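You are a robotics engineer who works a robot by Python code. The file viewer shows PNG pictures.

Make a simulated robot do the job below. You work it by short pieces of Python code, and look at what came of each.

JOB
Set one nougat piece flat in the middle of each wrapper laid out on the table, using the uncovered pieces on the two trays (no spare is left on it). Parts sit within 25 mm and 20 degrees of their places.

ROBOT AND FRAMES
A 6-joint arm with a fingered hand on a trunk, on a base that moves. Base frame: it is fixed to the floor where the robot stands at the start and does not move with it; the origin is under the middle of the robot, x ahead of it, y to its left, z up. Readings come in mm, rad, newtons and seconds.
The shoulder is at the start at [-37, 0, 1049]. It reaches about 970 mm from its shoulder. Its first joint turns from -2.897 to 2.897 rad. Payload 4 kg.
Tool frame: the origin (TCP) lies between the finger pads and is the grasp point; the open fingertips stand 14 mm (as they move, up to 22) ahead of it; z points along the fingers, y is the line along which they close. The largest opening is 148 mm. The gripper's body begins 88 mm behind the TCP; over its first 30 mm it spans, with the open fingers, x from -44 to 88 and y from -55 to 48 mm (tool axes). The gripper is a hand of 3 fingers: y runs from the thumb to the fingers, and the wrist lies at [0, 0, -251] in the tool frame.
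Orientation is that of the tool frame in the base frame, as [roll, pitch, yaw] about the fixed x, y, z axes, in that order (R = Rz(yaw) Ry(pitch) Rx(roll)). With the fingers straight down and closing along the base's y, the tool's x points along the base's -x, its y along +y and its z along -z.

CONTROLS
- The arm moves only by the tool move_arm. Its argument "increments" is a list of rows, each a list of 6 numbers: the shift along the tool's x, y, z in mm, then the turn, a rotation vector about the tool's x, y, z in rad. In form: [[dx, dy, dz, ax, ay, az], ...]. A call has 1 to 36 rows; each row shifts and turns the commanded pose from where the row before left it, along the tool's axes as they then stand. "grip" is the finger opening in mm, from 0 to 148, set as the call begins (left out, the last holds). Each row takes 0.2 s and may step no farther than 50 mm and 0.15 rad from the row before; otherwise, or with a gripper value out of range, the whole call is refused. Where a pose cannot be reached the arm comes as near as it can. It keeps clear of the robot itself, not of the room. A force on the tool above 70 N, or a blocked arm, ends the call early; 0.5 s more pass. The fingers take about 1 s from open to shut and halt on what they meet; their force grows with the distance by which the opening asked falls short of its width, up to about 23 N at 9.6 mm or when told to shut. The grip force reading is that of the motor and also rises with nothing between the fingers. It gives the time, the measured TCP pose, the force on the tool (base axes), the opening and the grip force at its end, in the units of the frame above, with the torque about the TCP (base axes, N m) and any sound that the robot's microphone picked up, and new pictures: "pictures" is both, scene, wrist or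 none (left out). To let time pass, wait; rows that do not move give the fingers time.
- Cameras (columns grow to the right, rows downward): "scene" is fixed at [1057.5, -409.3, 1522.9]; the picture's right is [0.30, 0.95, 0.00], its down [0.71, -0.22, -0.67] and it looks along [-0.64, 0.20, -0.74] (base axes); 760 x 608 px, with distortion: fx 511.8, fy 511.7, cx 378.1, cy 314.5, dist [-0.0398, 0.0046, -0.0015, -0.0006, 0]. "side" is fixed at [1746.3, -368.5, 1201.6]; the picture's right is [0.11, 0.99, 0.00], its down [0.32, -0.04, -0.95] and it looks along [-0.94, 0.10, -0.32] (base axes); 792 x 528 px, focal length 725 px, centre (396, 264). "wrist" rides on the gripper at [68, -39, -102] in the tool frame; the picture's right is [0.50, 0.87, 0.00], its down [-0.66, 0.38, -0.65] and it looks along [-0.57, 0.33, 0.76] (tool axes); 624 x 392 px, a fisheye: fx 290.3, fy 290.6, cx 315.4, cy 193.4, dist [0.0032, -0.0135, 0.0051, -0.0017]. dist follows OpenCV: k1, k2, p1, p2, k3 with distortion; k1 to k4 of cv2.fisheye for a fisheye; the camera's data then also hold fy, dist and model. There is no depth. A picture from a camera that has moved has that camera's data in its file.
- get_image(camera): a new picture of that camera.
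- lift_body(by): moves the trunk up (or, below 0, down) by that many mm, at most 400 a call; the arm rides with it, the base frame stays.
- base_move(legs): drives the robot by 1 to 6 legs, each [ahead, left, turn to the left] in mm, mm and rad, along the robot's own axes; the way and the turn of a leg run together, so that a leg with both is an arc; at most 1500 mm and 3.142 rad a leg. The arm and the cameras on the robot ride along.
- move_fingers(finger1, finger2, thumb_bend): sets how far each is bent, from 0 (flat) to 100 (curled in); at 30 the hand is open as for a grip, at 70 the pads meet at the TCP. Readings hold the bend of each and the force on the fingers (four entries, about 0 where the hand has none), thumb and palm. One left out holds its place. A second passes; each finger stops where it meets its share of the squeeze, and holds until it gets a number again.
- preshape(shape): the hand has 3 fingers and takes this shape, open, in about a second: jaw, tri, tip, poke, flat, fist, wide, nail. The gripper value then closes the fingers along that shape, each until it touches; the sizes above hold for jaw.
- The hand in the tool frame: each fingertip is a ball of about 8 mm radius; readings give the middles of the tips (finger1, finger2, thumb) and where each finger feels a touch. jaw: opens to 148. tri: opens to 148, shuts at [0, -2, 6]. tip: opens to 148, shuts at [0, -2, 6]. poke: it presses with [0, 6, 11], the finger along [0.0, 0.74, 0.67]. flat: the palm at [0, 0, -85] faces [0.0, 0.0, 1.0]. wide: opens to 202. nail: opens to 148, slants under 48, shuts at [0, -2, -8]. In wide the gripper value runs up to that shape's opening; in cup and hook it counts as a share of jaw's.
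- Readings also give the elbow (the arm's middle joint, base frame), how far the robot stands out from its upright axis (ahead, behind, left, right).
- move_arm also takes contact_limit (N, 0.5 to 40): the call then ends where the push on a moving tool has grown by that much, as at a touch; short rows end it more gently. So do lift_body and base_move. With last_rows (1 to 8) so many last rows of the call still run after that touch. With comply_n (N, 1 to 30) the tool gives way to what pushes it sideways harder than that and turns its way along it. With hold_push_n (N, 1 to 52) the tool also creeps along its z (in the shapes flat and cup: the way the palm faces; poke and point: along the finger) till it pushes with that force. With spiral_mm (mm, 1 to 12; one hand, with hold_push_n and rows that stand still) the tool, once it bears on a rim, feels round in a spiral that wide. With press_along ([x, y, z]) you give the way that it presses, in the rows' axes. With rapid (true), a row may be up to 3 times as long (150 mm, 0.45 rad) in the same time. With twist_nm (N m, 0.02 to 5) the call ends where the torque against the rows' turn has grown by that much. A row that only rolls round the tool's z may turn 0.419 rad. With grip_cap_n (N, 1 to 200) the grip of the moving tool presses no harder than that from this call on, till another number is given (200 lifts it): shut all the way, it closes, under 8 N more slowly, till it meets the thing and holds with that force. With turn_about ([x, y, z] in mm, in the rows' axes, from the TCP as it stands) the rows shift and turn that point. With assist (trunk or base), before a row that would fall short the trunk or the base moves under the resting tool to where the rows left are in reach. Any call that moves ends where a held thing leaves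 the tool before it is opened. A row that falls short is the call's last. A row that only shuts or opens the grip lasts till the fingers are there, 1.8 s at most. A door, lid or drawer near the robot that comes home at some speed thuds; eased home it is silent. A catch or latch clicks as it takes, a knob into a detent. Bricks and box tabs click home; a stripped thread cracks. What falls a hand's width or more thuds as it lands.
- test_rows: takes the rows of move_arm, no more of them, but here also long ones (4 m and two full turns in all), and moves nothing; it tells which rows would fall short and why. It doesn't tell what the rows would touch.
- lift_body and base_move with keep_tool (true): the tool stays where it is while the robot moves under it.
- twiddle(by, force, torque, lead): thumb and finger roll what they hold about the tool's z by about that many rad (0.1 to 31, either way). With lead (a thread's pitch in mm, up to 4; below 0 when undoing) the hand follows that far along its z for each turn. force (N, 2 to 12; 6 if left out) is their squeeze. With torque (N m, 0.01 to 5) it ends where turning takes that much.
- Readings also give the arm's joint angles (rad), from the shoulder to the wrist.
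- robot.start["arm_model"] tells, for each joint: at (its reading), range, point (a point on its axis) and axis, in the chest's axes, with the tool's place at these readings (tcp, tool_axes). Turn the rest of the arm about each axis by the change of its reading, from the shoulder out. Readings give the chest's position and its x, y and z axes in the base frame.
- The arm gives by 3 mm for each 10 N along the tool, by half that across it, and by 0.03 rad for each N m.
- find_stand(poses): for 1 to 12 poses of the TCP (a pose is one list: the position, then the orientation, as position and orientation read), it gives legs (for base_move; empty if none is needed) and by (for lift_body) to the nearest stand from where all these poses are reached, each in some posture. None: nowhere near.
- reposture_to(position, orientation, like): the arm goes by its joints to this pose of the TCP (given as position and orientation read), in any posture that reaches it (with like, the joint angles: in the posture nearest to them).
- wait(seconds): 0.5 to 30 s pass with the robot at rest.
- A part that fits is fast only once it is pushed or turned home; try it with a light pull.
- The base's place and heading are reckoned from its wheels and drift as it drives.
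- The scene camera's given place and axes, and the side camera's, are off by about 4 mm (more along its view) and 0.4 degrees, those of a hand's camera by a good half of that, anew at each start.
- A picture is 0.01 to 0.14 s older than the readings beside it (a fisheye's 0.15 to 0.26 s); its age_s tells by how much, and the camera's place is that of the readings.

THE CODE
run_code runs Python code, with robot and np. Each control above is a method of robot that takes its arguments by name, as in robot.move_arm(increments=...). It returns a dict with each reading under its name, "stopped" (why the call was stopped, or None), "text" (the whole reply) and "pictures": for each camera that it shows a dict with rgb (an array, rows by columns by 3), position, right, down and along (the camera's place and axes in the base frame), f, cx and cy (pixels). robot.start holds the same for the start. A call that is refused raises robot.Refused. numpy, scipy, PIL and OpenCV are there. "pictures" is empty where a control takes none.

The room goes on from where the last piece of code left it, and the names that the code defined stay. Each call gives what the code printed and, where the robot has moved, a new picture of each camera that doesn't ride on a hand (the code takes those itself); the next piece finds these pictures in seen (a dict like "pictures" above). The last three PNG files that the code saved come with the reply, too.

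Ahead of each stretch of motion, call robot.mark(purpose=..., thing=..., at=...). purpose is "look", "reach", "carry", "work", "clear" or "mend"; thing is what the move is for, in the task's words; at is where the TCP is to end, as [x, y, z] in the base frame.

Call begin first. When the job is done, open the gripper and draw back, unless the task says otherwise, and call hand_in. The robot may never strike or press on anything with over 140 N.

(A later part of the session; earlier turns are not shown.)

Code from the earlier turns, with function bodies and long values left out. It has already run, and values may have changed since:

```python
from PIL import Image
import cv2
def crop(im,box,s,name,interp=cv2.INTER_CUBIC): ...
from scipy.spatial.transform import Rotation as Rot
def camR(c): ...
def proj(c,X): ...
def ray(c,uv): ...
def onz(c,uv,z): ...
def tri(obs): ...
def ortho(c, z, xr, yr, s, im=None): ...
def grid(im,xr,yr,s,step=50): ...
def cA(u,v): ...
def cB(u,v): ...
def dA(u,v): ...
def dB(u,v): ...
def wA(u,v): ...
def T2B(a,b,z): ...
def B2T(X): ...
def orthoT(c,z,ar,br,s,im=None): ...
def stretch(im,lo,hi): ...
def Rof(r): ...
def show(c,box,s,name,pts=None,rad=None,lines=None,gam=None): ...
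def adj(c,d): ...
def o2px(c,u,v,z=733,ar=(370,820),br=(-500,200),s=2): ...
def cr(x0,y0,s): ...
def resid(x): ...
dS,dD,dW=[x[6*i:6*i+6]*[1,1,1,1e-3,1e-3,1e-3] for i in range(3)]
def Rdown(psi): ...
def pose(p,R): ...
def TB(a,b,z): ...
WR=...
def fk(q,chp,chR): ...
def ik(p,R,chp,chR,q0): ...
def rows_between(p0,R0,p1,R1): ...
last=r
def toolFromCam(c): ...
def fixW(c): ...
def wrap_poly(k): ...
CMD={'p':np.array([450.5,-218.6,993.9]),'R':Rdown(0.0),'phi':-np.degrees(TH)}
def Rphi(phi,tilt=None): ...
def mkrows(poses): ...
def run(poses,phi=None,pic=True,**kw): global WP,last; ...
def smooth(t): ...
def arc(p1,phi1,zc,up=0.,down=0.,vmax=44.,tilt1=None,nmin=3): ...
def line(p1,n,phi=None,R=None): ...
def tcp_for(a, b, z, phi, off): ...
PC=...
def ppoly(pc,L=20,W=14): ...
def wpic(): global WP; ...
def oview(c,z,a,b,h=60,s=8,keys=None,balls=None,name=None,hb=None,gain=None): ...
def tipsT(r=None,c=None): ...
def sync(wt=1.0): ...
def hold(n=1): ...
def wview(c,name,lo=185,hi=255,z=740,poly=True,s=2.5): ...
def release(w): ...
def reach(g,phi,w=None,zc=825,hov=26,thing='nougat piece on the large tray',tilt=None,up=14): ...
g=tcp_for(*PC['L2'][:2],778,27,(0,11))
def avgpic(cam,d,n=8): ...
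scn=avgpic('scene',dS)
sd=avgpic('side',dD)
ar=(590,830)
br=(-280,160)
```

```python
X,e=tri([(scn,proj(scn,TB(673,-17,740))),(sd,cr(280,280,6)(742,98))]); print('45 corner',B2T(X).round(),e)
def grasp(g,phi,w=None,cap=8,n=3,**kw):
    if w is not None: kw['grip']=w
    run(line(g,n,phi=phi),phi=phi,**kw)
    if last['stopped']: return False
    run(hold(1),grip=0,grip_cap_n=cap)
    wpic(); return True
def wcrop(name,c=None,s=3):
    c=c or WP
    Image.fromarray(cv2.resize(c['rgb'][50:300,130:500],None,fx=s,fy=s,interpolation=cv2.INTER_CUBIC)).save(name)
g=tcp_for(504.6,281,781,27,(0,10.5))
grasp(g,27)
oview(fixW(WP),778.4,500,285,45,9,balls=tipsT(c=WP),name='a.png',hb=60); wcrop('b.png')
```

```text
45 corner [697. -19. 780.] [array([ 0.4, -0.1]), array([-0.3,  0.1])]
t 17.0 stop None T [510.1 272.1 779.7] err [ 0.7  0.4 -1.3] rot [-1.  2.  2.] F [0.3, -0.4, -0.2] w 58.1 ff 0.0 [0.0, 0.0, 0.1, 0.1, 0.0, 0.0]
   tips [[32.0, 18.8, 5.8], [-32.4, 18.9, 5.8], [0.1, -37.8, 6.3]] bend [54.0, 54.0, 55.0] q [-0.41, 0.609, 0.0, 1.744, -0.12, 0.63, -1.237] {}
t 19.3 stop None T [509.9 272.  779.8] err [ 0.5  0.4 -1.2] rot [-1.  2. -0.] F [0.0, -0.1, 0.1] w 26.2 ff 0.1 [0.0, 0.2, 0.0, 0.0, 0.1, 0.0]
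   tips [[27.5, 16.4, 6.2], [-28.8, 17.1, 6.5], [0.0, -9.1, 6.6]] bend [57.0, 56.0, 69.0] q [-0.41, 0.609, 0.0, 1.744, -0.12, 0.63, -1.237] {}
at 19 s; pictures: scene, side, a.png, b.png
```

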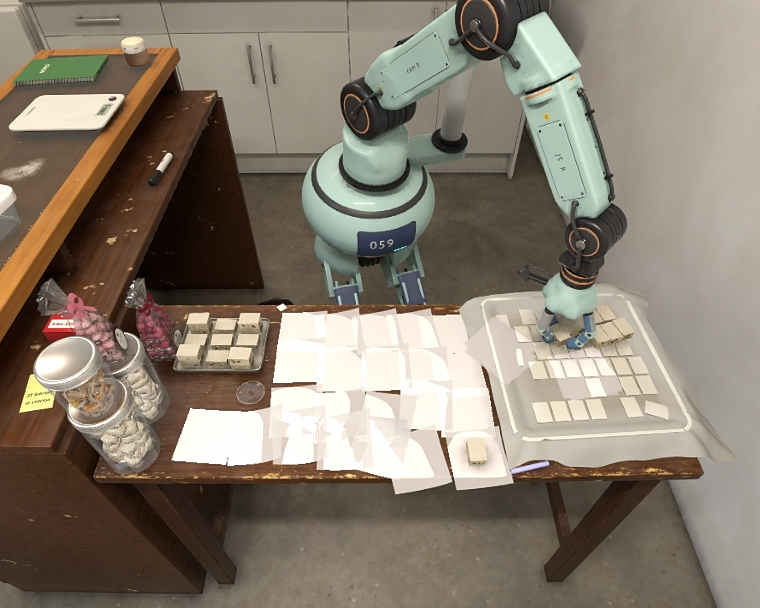

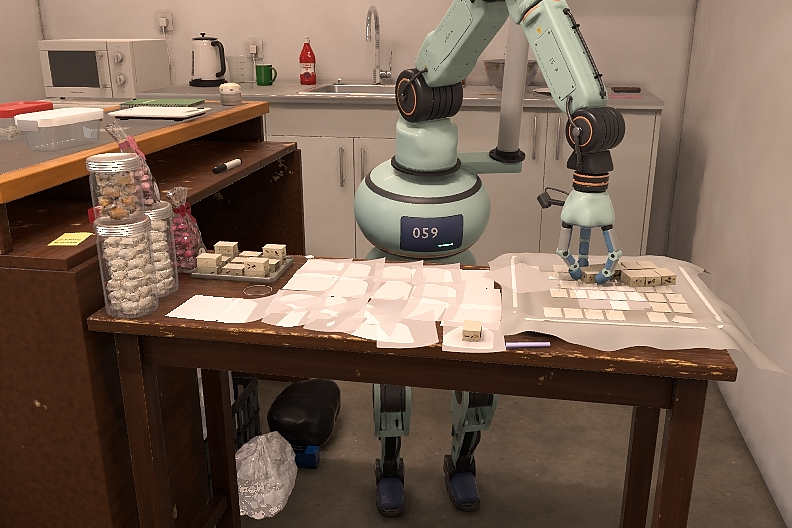

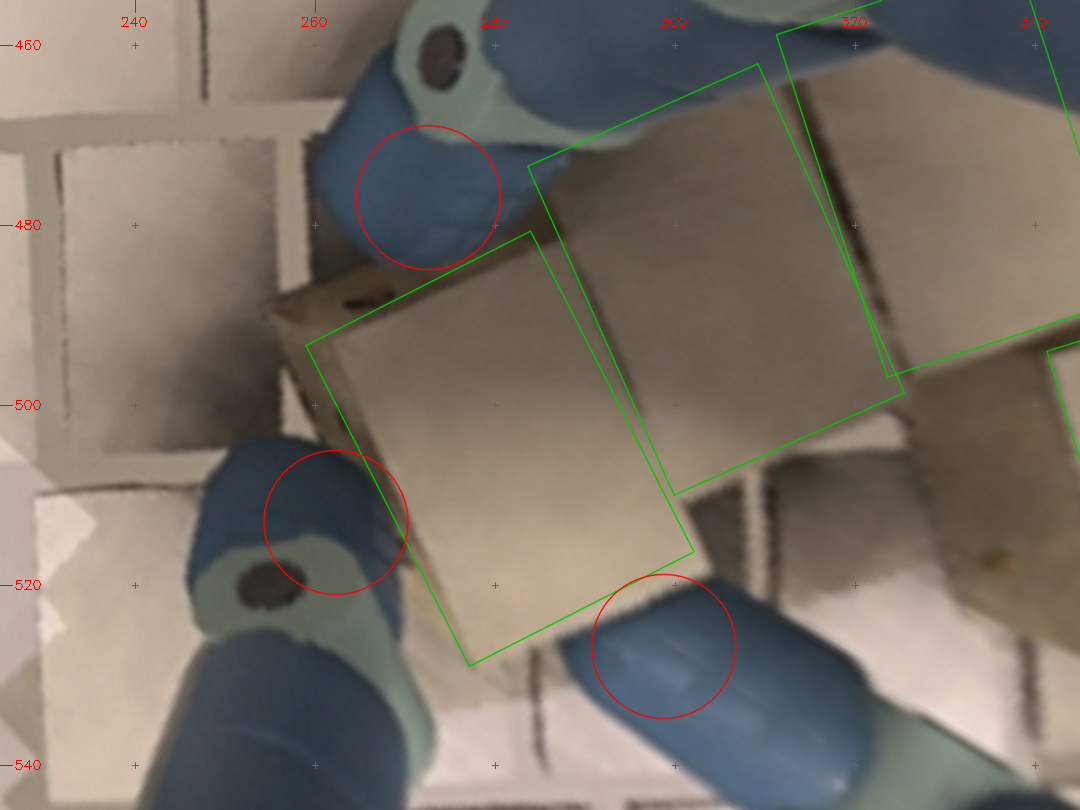

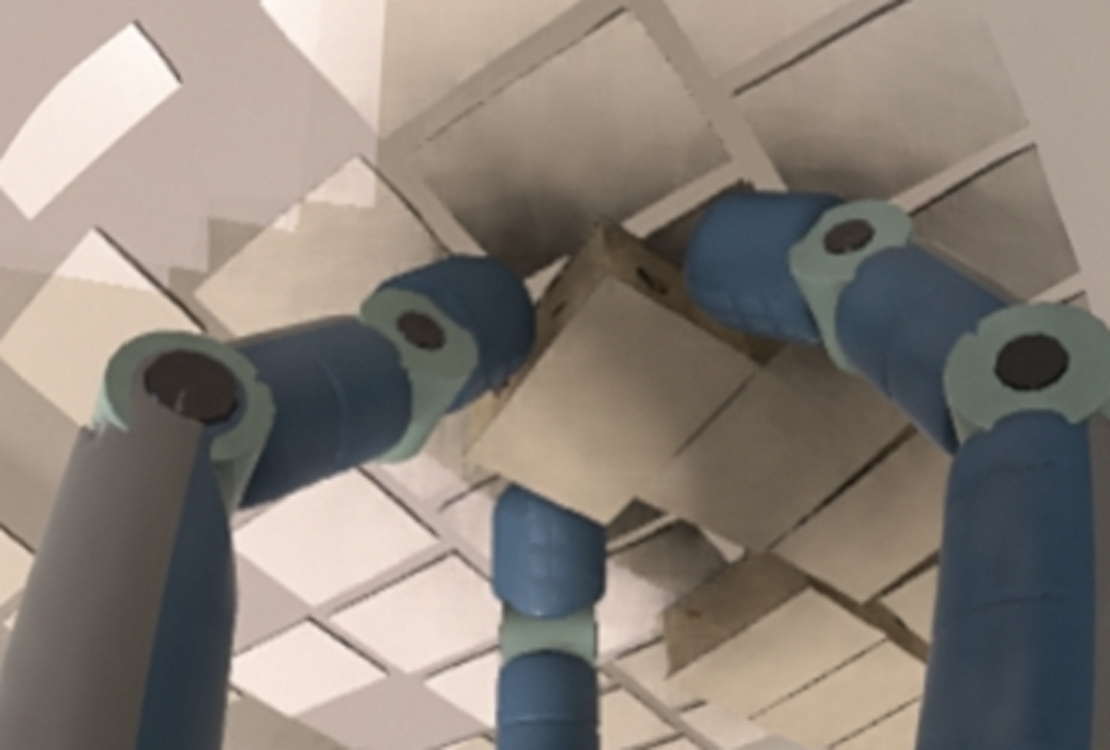

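```python
r=robot.wait(seconds=0.5); last=r
print(r['text'])
```

```text
clock: 20.6
position: [568.1, 106.1, 779.8]
orientation: [-3.141, -0.002, -2.976]
force: [0.7, 0.1, -0.3]
mean force: [0.11, -0.13, 0.01]
torque: [0.0, -0.03, 0.02]
grip_width: 22.9
finger_force: 8.4
shape: jaw
bend: [59.0, 58.0, 72.0]
finger forces: [5.6, 5.4, 0.1, 0.0, 4.6, 0.0]
fingertips: [[24.9, 13.4, 4.5], [-27.0, 14.4, 4.8], [0.2, -4.8, 4.8]]
touch: [[20.2, 13.1, 5.3], [-21.0, 15.3, 4.9], [0.8, 1.2, 5.3]]
joint angles: [-0.41, 0.609, 0.0, 1.744, -0.12, 0.63, -1.237]
elbow: [362.0, -1.8, 1291.1]
trunk travel left (down, up): [-200.0, 117.0]
robot x, y, heading: [128.3, -99.9, 0.001]
stands out: [502.0, 309.0, 357.0, 260.0]
chest position: [58.9, -99.5, 1053.9]
chest axes: [[0.9839, -0.0009, -0.1789], [0.0009, 1.0, 0.0], [0.1789, -0.0002, 0.9839]]
at 21 s; pictures: scene, side
```

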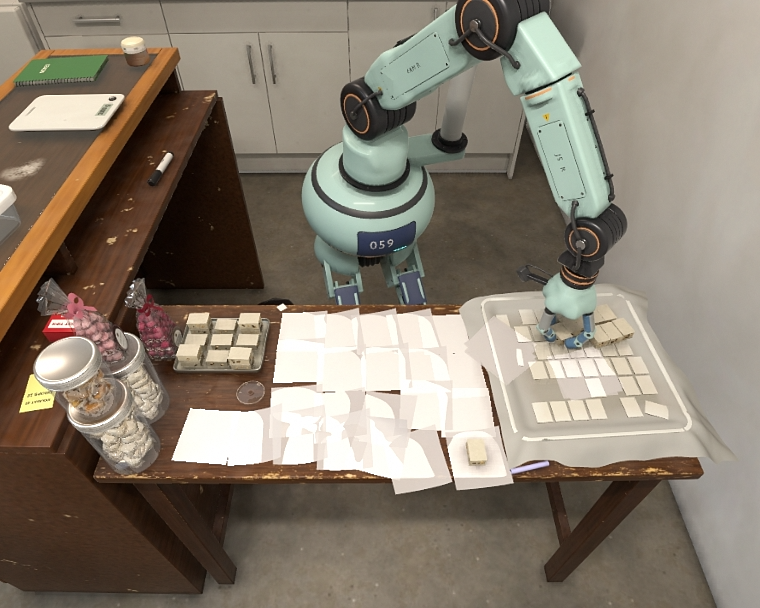

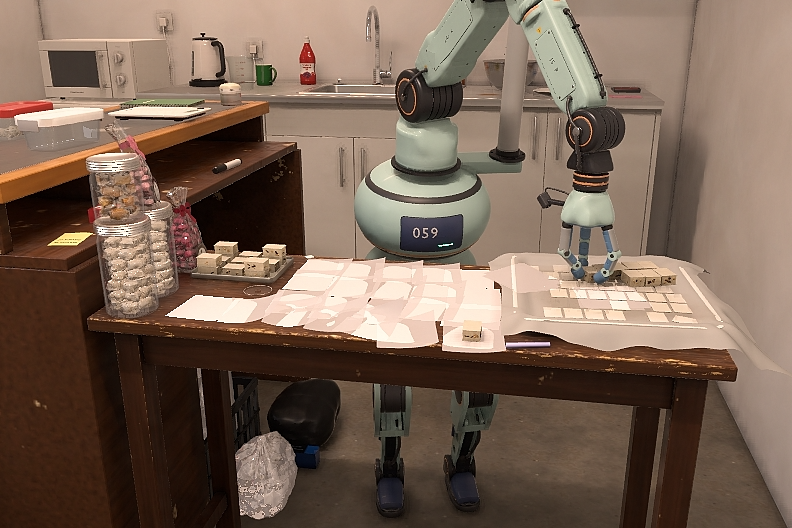

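```python
wpic(); G_L2=WP; sync(0.5)
oview(fixW(WP),778.4,490,310,50,8,balls=tipsT(c=WP),name='c.png',hb=80)
zg=CMD['p'][2]; print(zg)
tgt=tcp_for(742,8,zg-760.5+739.6,8,(-1,14.5))
robot.mark(purpose='carry',thing='nougat piece to its wrapper',at=tgt.round().tolist())
ps=arc(tgt+[0,0,45],8,826,up=10,down=0)
run(ps,phi=8)
wpic(); sync(); H2=WP
Image.fromarray(cv2.resize(WP['rgb'],None,fx=2.5,fy=2.5,interpolation=cv2.INTER_CUBIC)).save('a.png')
sd=avgpic('side',dD)
crop(stretch(sd['rgb'],60,255),(320,260,500,360),8,'b.png');
del PC['L2']
```

```text
780.4824555982673
t 23.1 stop None T [743.2  -7.4 805.8] err [ 0.2 -0.9  1.2] rot [ 1. -3. -4.] F [-0.3, -0.6, -1.4] w 22.8 ff 8.0 [5.5, 5.0, 0.0, 0.0, 3.9, 0.0]
   tips [[24.8, 12.9, 4.8], [-27.2, 14.3, 4.6], [-0.6, -5.2, 4.6]] bend [59.0, 58.0, 71.0] q [0.211, 0.792, 0.0, 1.236, 0.049, 0.935, -1.639] {'touch': [[18.8, 12.9, 4.2], [-21.0, 14.1, 4.8], [0.7, 1.1, 4.9]]}
at 23 s; pictures: scene, side, c.png, a.png, b.png
```

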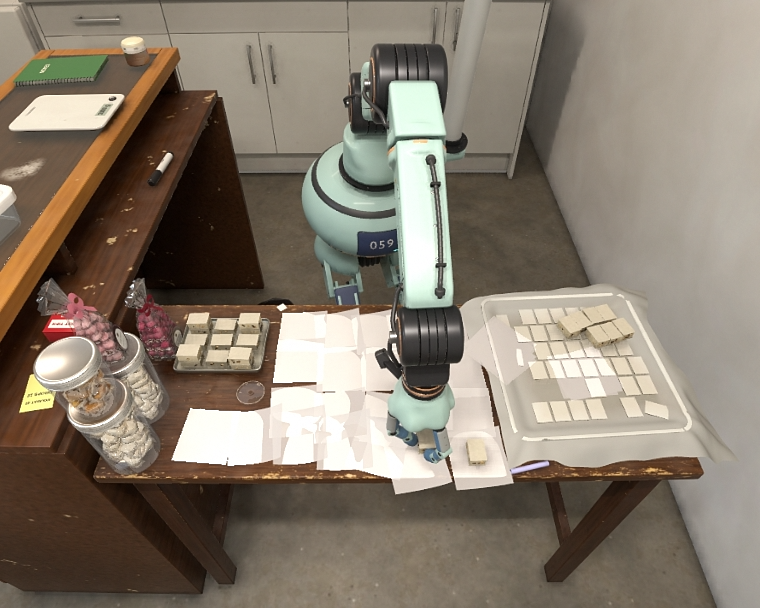

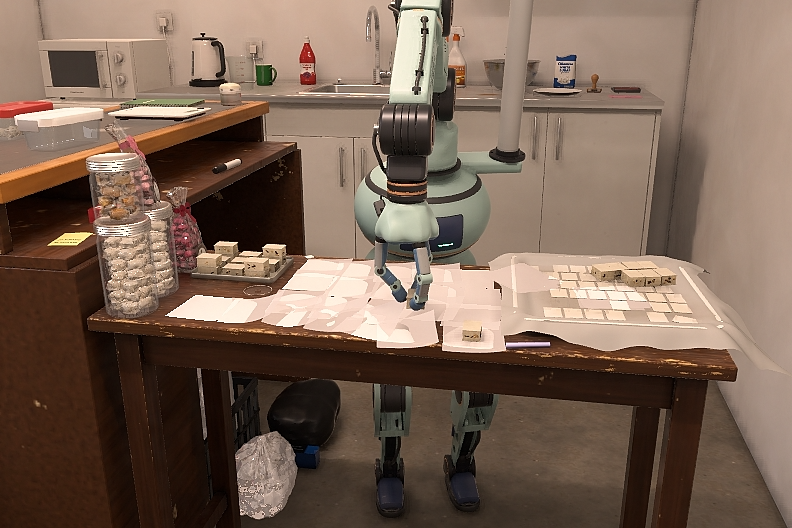

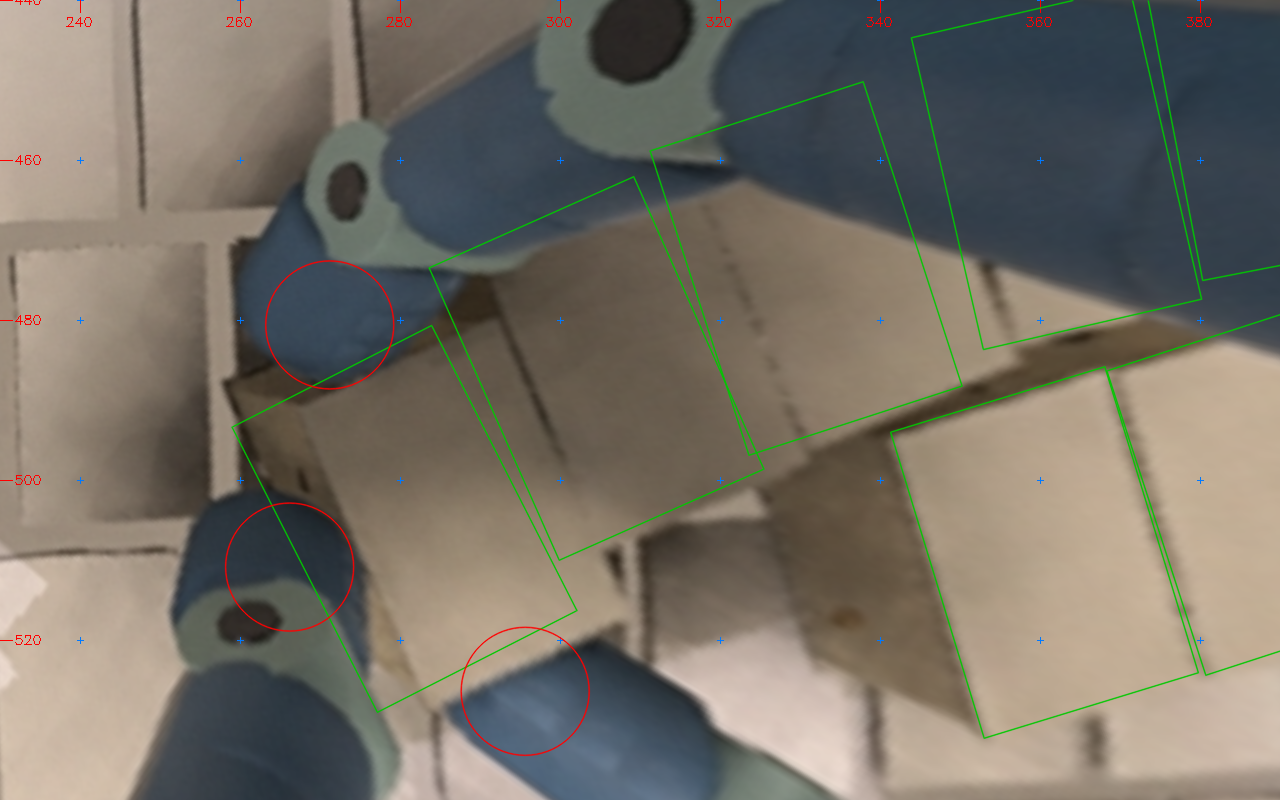

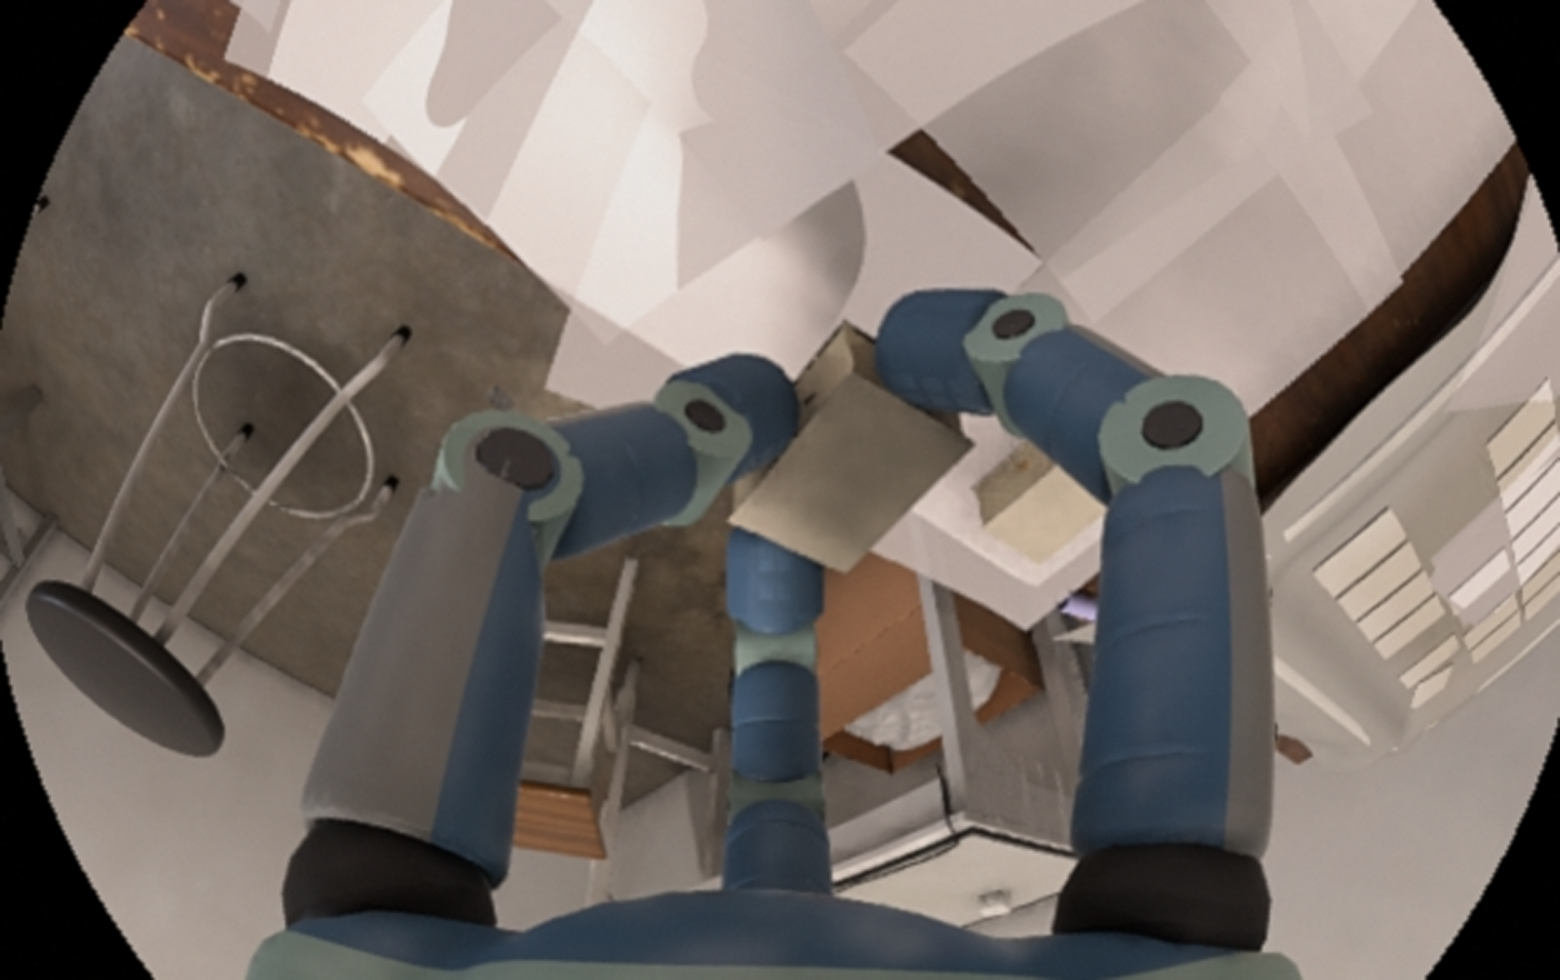

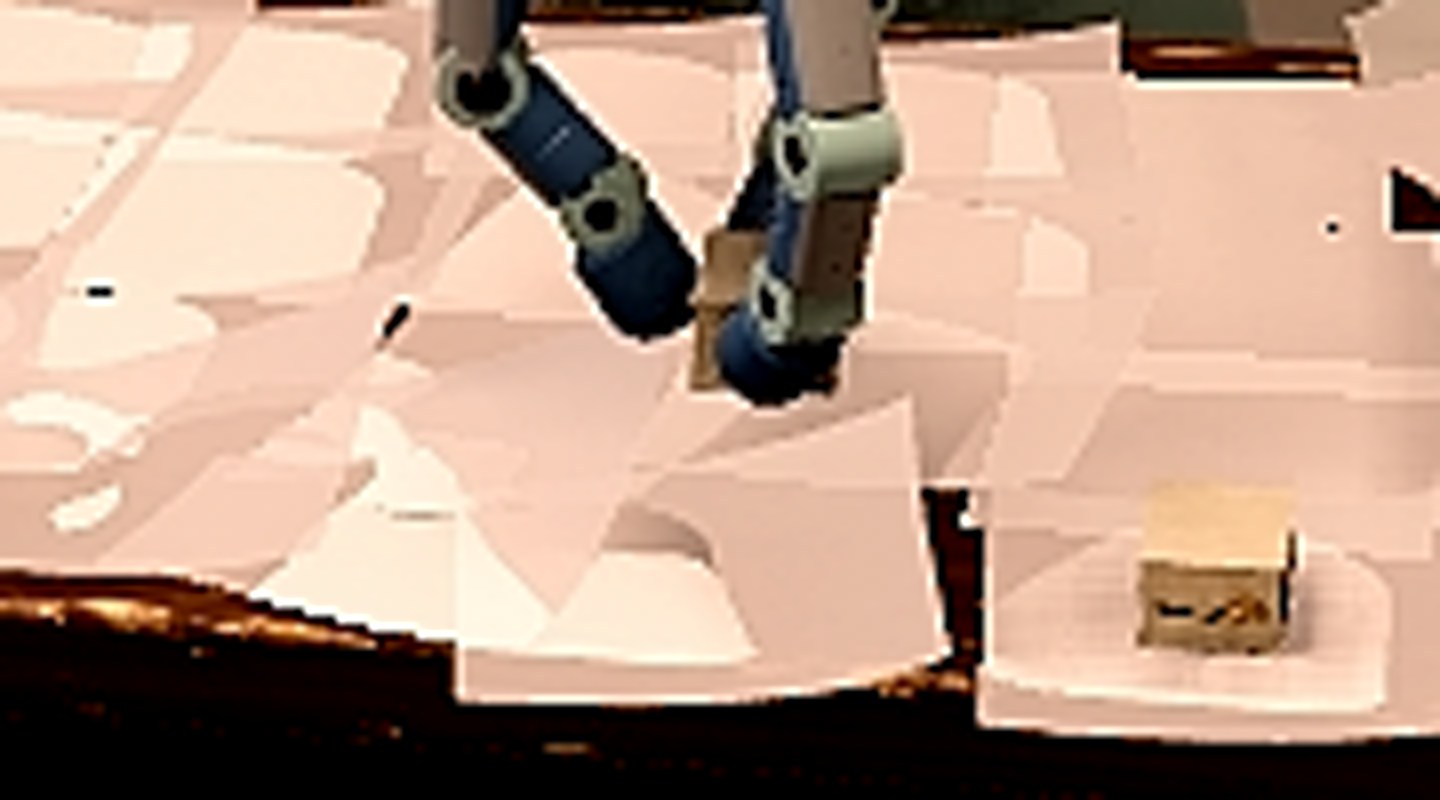

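```python
def ease_down(p1,phi,fr=(0.2,0.55,0.8,0.93,1.0)):
    p0=CMD['p']; R0_=CMD['R']; R1=Rphi(phi,CMD.get('tilt')); rv=Rot.from_matrix(R0_.T@R1).as_rotvec()
    out=[]
    for f in fr:
        h=min(1,f/0.8); p=p0+(p1-p0)*[h,h,f]
        out.append((p,R0_@Rot.from_rotvec(rv*h).as_matrix()))
    return out
def fingers(b1,b2,b3):
    global last
    r=robot.move_fingers(finger1=float(b1),finger2=float(b2),thumb_bend=float(b3)); last=r
    print('t',r['clock'],'stop',r['stopped'],'T',B2T(np.array(r['position'])).round(1),'F',r['force'],'w',r['grip_width'],r['finger forces'],'tips',r['fingertips'],'bend',r['bend'],r.get('touch'))
    return r
def r2b(r): return 30+(82-np.asarray(r,float))/1.85
def radii(r=None): return np.linalg.norm(np.array((r or last)['fingertips'])[:,:2],axis=1)
def letgo(dr=(5.5,5.5,5)):
    robot.mark(purpose='clear',thing='nougat piece on its wrapper',at=CMD['p'].round().tolist())
    fingers(*r2b(radii()+np.array(dr)))
tgt=tcp_for(741,6,759.8,12,(-1,15.5))
run(ease_down(tgt,12),phi=12)
wpic(); a1=WP
letgo()
wpic()
Image.fromarray(cv2.resize(np.vstack([a1['rgb'][0:260,100:520],WP['rgb'][0:260,100:520]]),None,fx=2.6,fy=2.6,interpolation=cv2.INTER_CUBIC)).save('a.png')
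sd=avgpic('side',dD)
crop(stretch(sd['rgb'],60,255),(320,260,500,360),8,'b.png');
```

```text
t 24.5 stop None T [742.5  -9.8 761.4] err [-0.7 -0.4  1.6] rot [-1. -3. -1.] F [0.2, 0.8, -0.6] w 22.8 ff 8.2 [5.6, 4.9, 0.0, 0.0, 3.9, 0.0]
   tips [[24.8, 12.9, 4.8], [-27.2, 14.3, 4.6], [-0.6, -5.2, 4.6]] bend [59.0, 58.0, 71.0] q [0.213, 0.862, 0.0, 1.234, 0.051, 0.867, -1.716] {'touch': [[18.8, 13.4, 5.8], [-21.1, 14.4, 5.6], [0.5, 1.0, 4.7]]}
t 25.5 stop None T [742.4  -9.8 761.6] F [-0.1, -0.4, -0.5] w 25.6 [0.0, 0.0, 0.0, 0.0, 0.0, 0.0] tips [[30.8, 15.8, 4.6], [-33.3, 19.4, 6.8], [-0.3, -10.5, 5.9]] bend [56.0, 54.0, 68.0] None
at 26 s; pictures: scene, side, a.png, b.png
```

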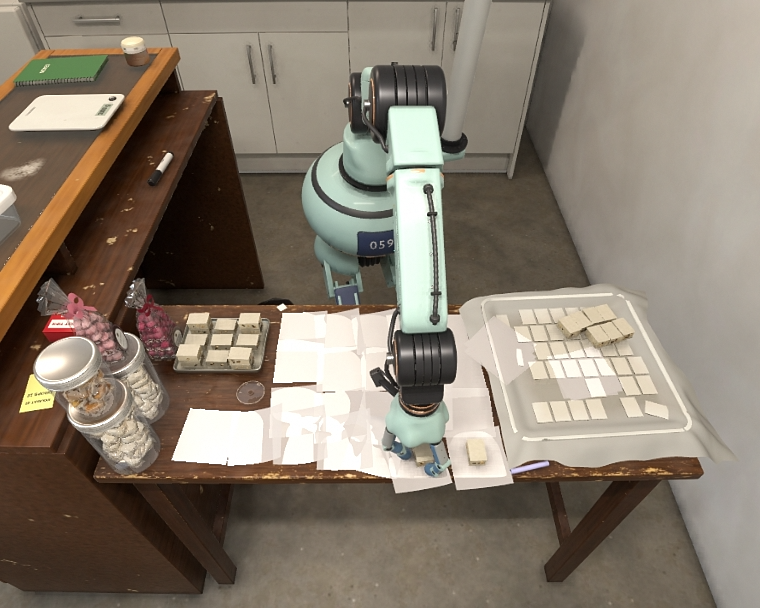

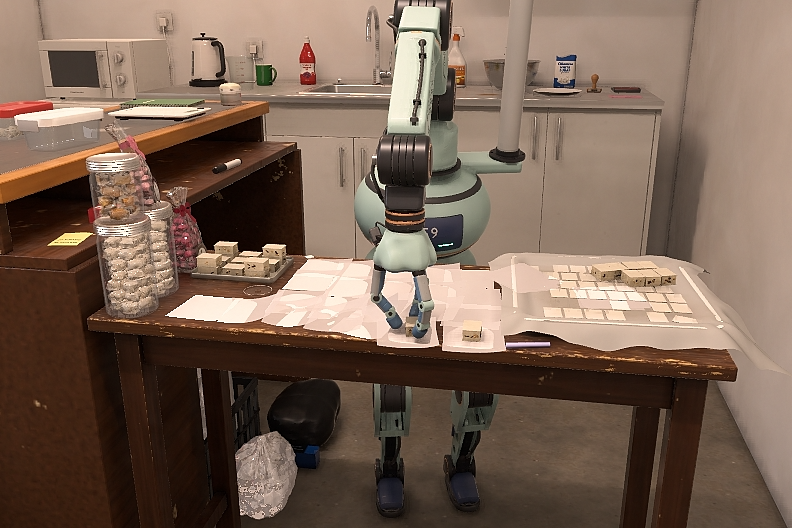

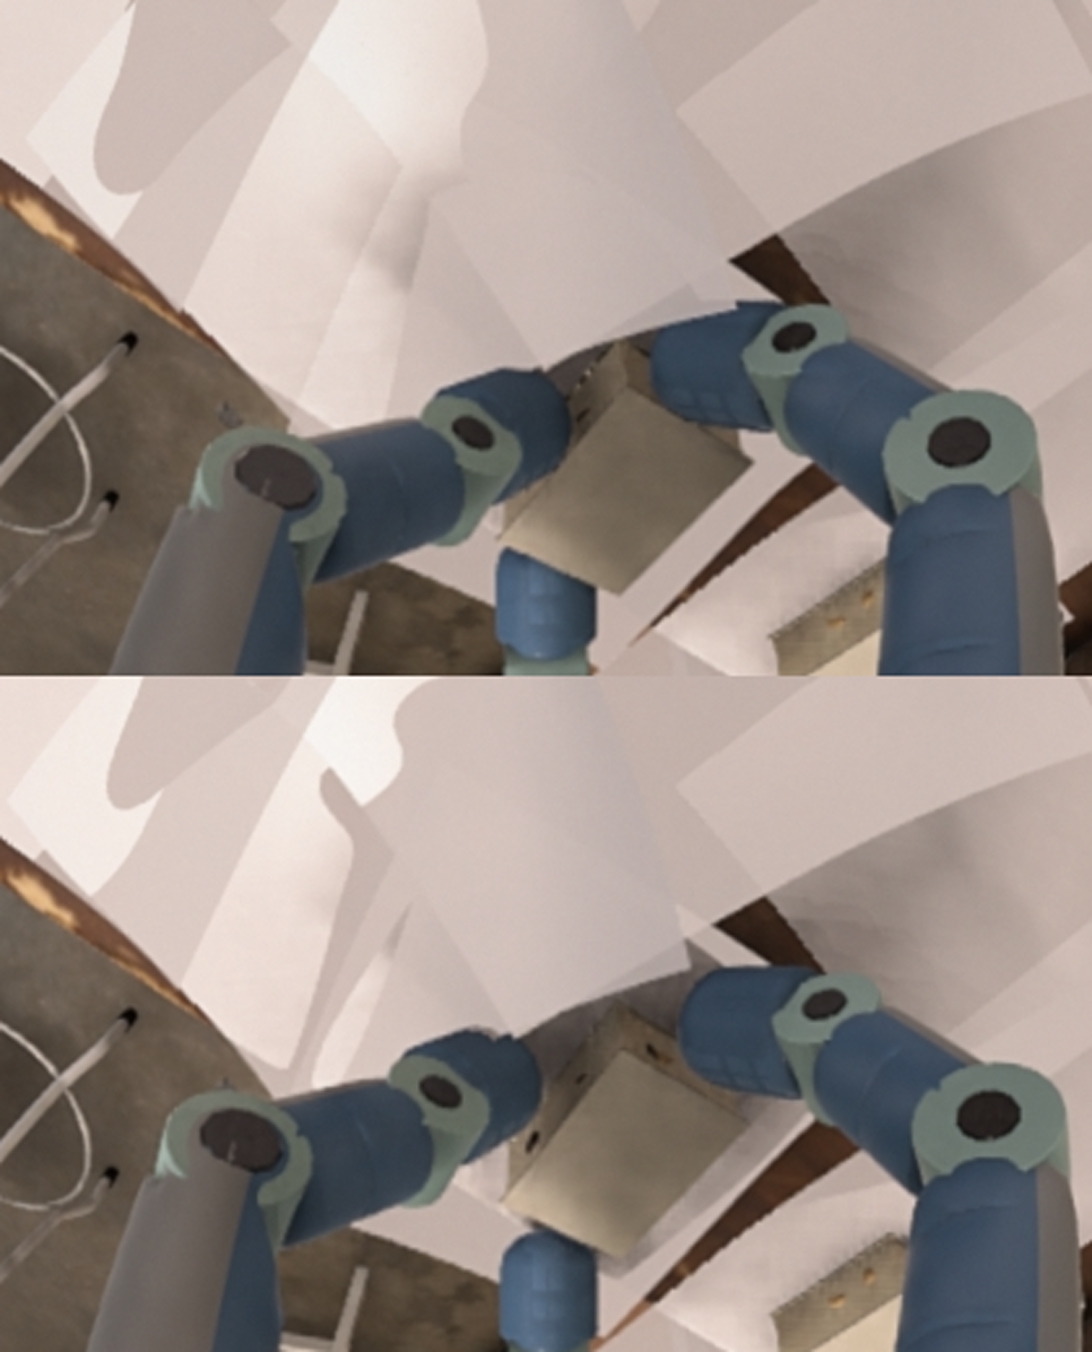

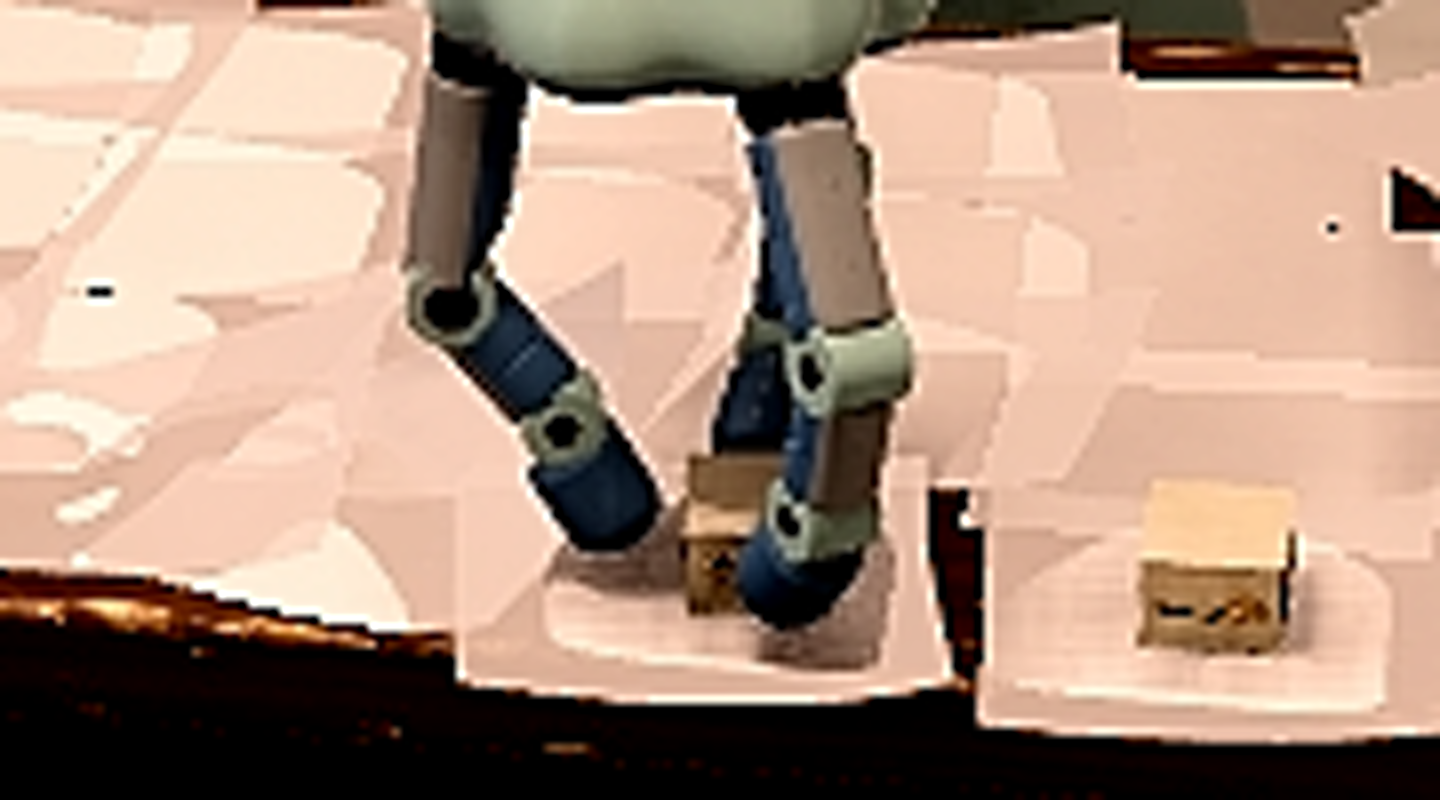

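```python
from scipy.ndimage import map_coordinates, gaussian_filter
def fitpiece(c,pc,z,rng=3.,show_=False,sides=(0,1,2,3)):
    """fit the top face outline by its edge strength"""
    s=6; ar=(pc[0]-36,pc[0]+36); br=(pc[1]-36,pc[1]+36)
    im=orthoT(c,z,ar,br,s).astype(float).mean(2); im=gaussian_filter(im,2)
    def score(a,b,t):
        P_=ppoly((a,b,t),19.8,13.8); sc_=0
        for i in sides:
            p,q=P_[i],P_[i+1]; ts=np.linspace(.12,.88,14)[:,None]; X=p+(q-p)*ts
            n=(p+q)/2-np.array([a,b]); n/=np.linalg.norm(n)
            f=lambda Y:map_coordinates(im,[(Y[:,0]-ar[0])*s,(Y[:,1]-br[0])*s],order=1,mode='nearest')
            d=f(X-n*0.9)-f(X+n*0.7); sc_+=np.mean(np.sqrt(np.abs(d))*np.where(d>0,1,.5))
        return sc_
    best=max(((score(pc[0]+da,pc[1]+db,pc[2]+dt),da,db,dt) for da in np.arange(-rng,rng+.1,.75) for db in np.arange(-rng,rng+.1,.75) for dt in np.arange(-6,6.1,2)))
    _,a0,b0,t0=best
    best=max(((score(pc[0]+da,pc[1]+db,pc[2]+dt),da,db,dt) for da in a0+np.arange(-.6,.61,.3) for db in b0+np.arange(-.6,.61,.3) for dt in t0+np.arange(-1.5,1.6,.5)))
    return (round(pc[0]+best[1],1),round(pc[1]+best[2],1),round(pc[2]+best[3],1),z)
scn=avgpic('scene',dS)
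PC['L3']=(484.5,310,22,778.4); PC['L4']=(472,336,19,778.4)
for k in ['L3','L4','L5','L6','M1','M2','M3']:
    PC[k]=fitpiece(scn,PC[k],778.4); print(k,PC[k])
oview(scn,778.4,480,360,65,8,name='a.png',hb=85);
```

```text
L3 (np.float64(484.8), np.float64(309.7), np.float64(23.5), 778.4)
L4 (np.float64(471.6), np.float64(335.7), np.float64(21.0), 778.4)
L5 (np.float64(460.2), np.float64(364.6), np.float64(16.5), 778.4)
L6 (np.float64(452.4), np.float64(391.7), np.float64(15.5), 778.4)
M1 (np.float64(509.0), np.float64(359.3), np.float64(17.5), 778.4)
M2 (np.float64(500.7), np.float64(387.4), np.float64(17.5), 778.4)
M3 (np.float64(490.2), np.float64(415.3), np.float64(19.0), 778.4)
at 26 s; pictures: a.png
```

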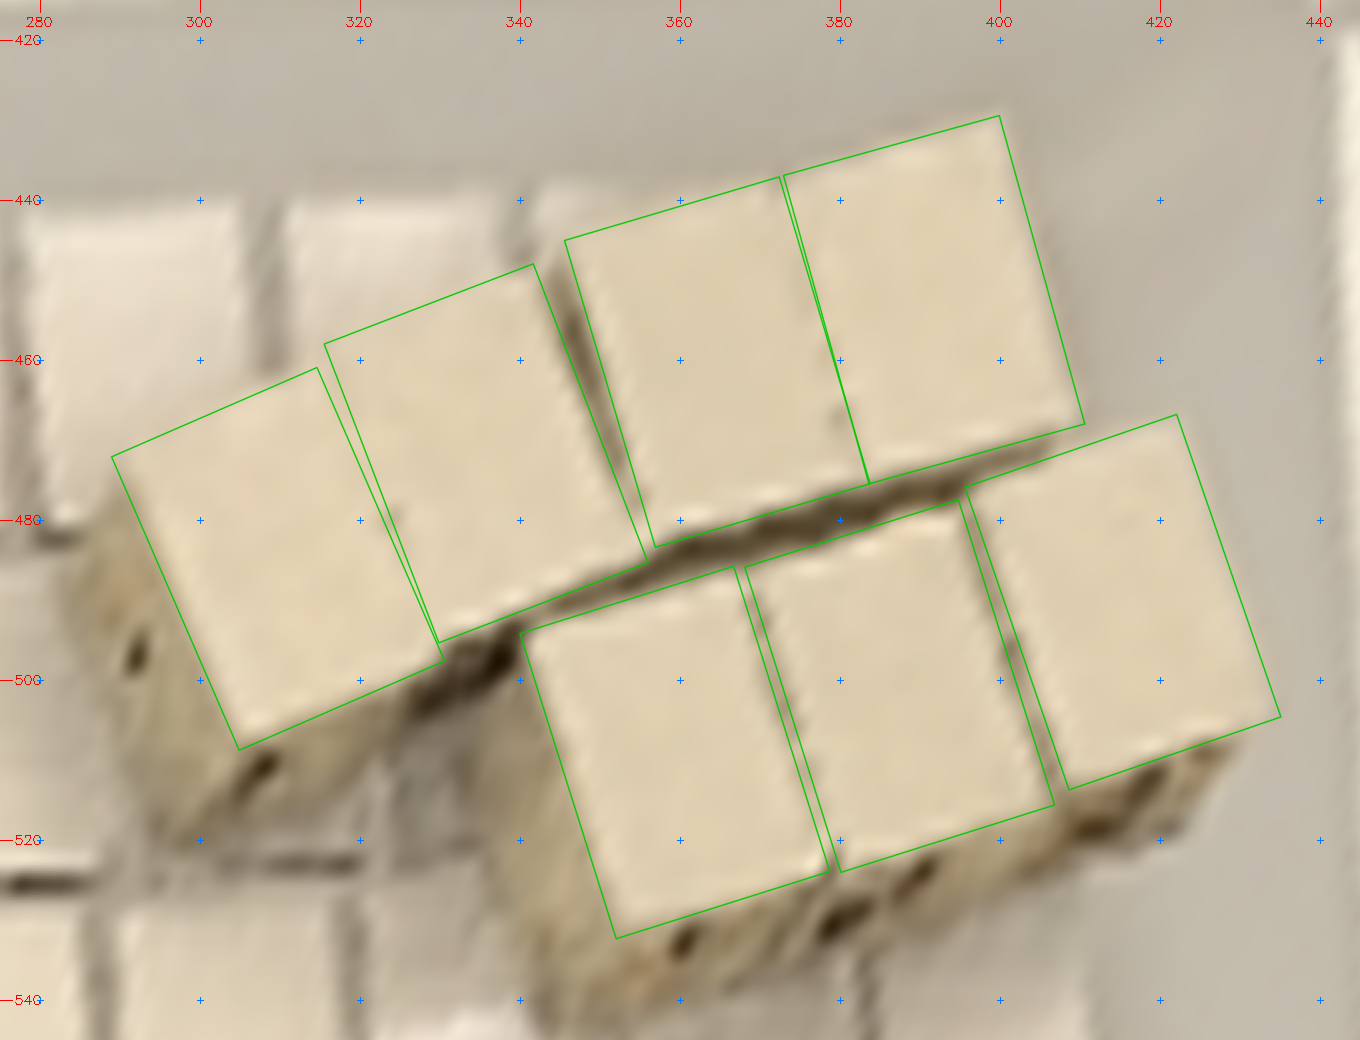

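```python
sync(0.5)
g=tcp_for(*PC['L3'][:2],781.3,23.5,(-1.2,14.2))
reach(g,23.5,zc=828,up=22,hov=24)
k='L3'; print(fitpiece(fixW(WP),PC[k],778.4,sides=(0,2,3)))
oview(fixW(WP),778.4,485,325,50,9,balls=tipsT(c=WP),name='a.png',hb=70)
scn=avgpic('scene',dS); sd=avgpic('side',dD)
def wzoom(c,name,ar=(590,830),br=(-280,160),lo=195,hi=255,s=3.5,z=740,poly=False):
    im=grid(stretch(orthoT(c,z,ar,br,s),lo,hi),ar,br,s,50)
    if poly:
      for k in WR:
        q=wrap_poly(k); cv2.polylines(im,[np.c_[(q[:,1]-br[0])*s,(q[:,0]-ar[0])*s].round().astype(np.int32)],False,(0,160,0),1)
        cv2.putText(im,k,(int((WR[k][1]-br[0])*s)-10,int((WR[k][0]-ar[0])*s)+5),0,0.6,(0,100,0),2)
    Image.fromarray(im).save(name)
wzoom(scn,'b.png'); wzoom(sd,'c.png',lo=160)
```

```text
t 28.5 stop None T [487.7 296.4 804.1] err [-1.6  0.2 -1.2] rot [-3.  3.  5.] F [-0.1, -0.4, 0.1] w 25.3 ff 0.1 [0.1, 0.0, 0.0, 0.0, 0.0, 0.0]
   tips [[29.0, 17.3, 5.8], [-33.3, 19.4, 6.8], [-0.3, -10.5, 5.9]] bend [56.0, 54.0, 68.0] q [-0.478, 0.571, 0.0, 1.738, -0.133, 0.681, -1.105] {}
(np.float64(482.8), np.float64(312.7), np.float64(26.5), 778.4)
at 29 s; pictures: scene, side, a.png, b.png, c.png
```

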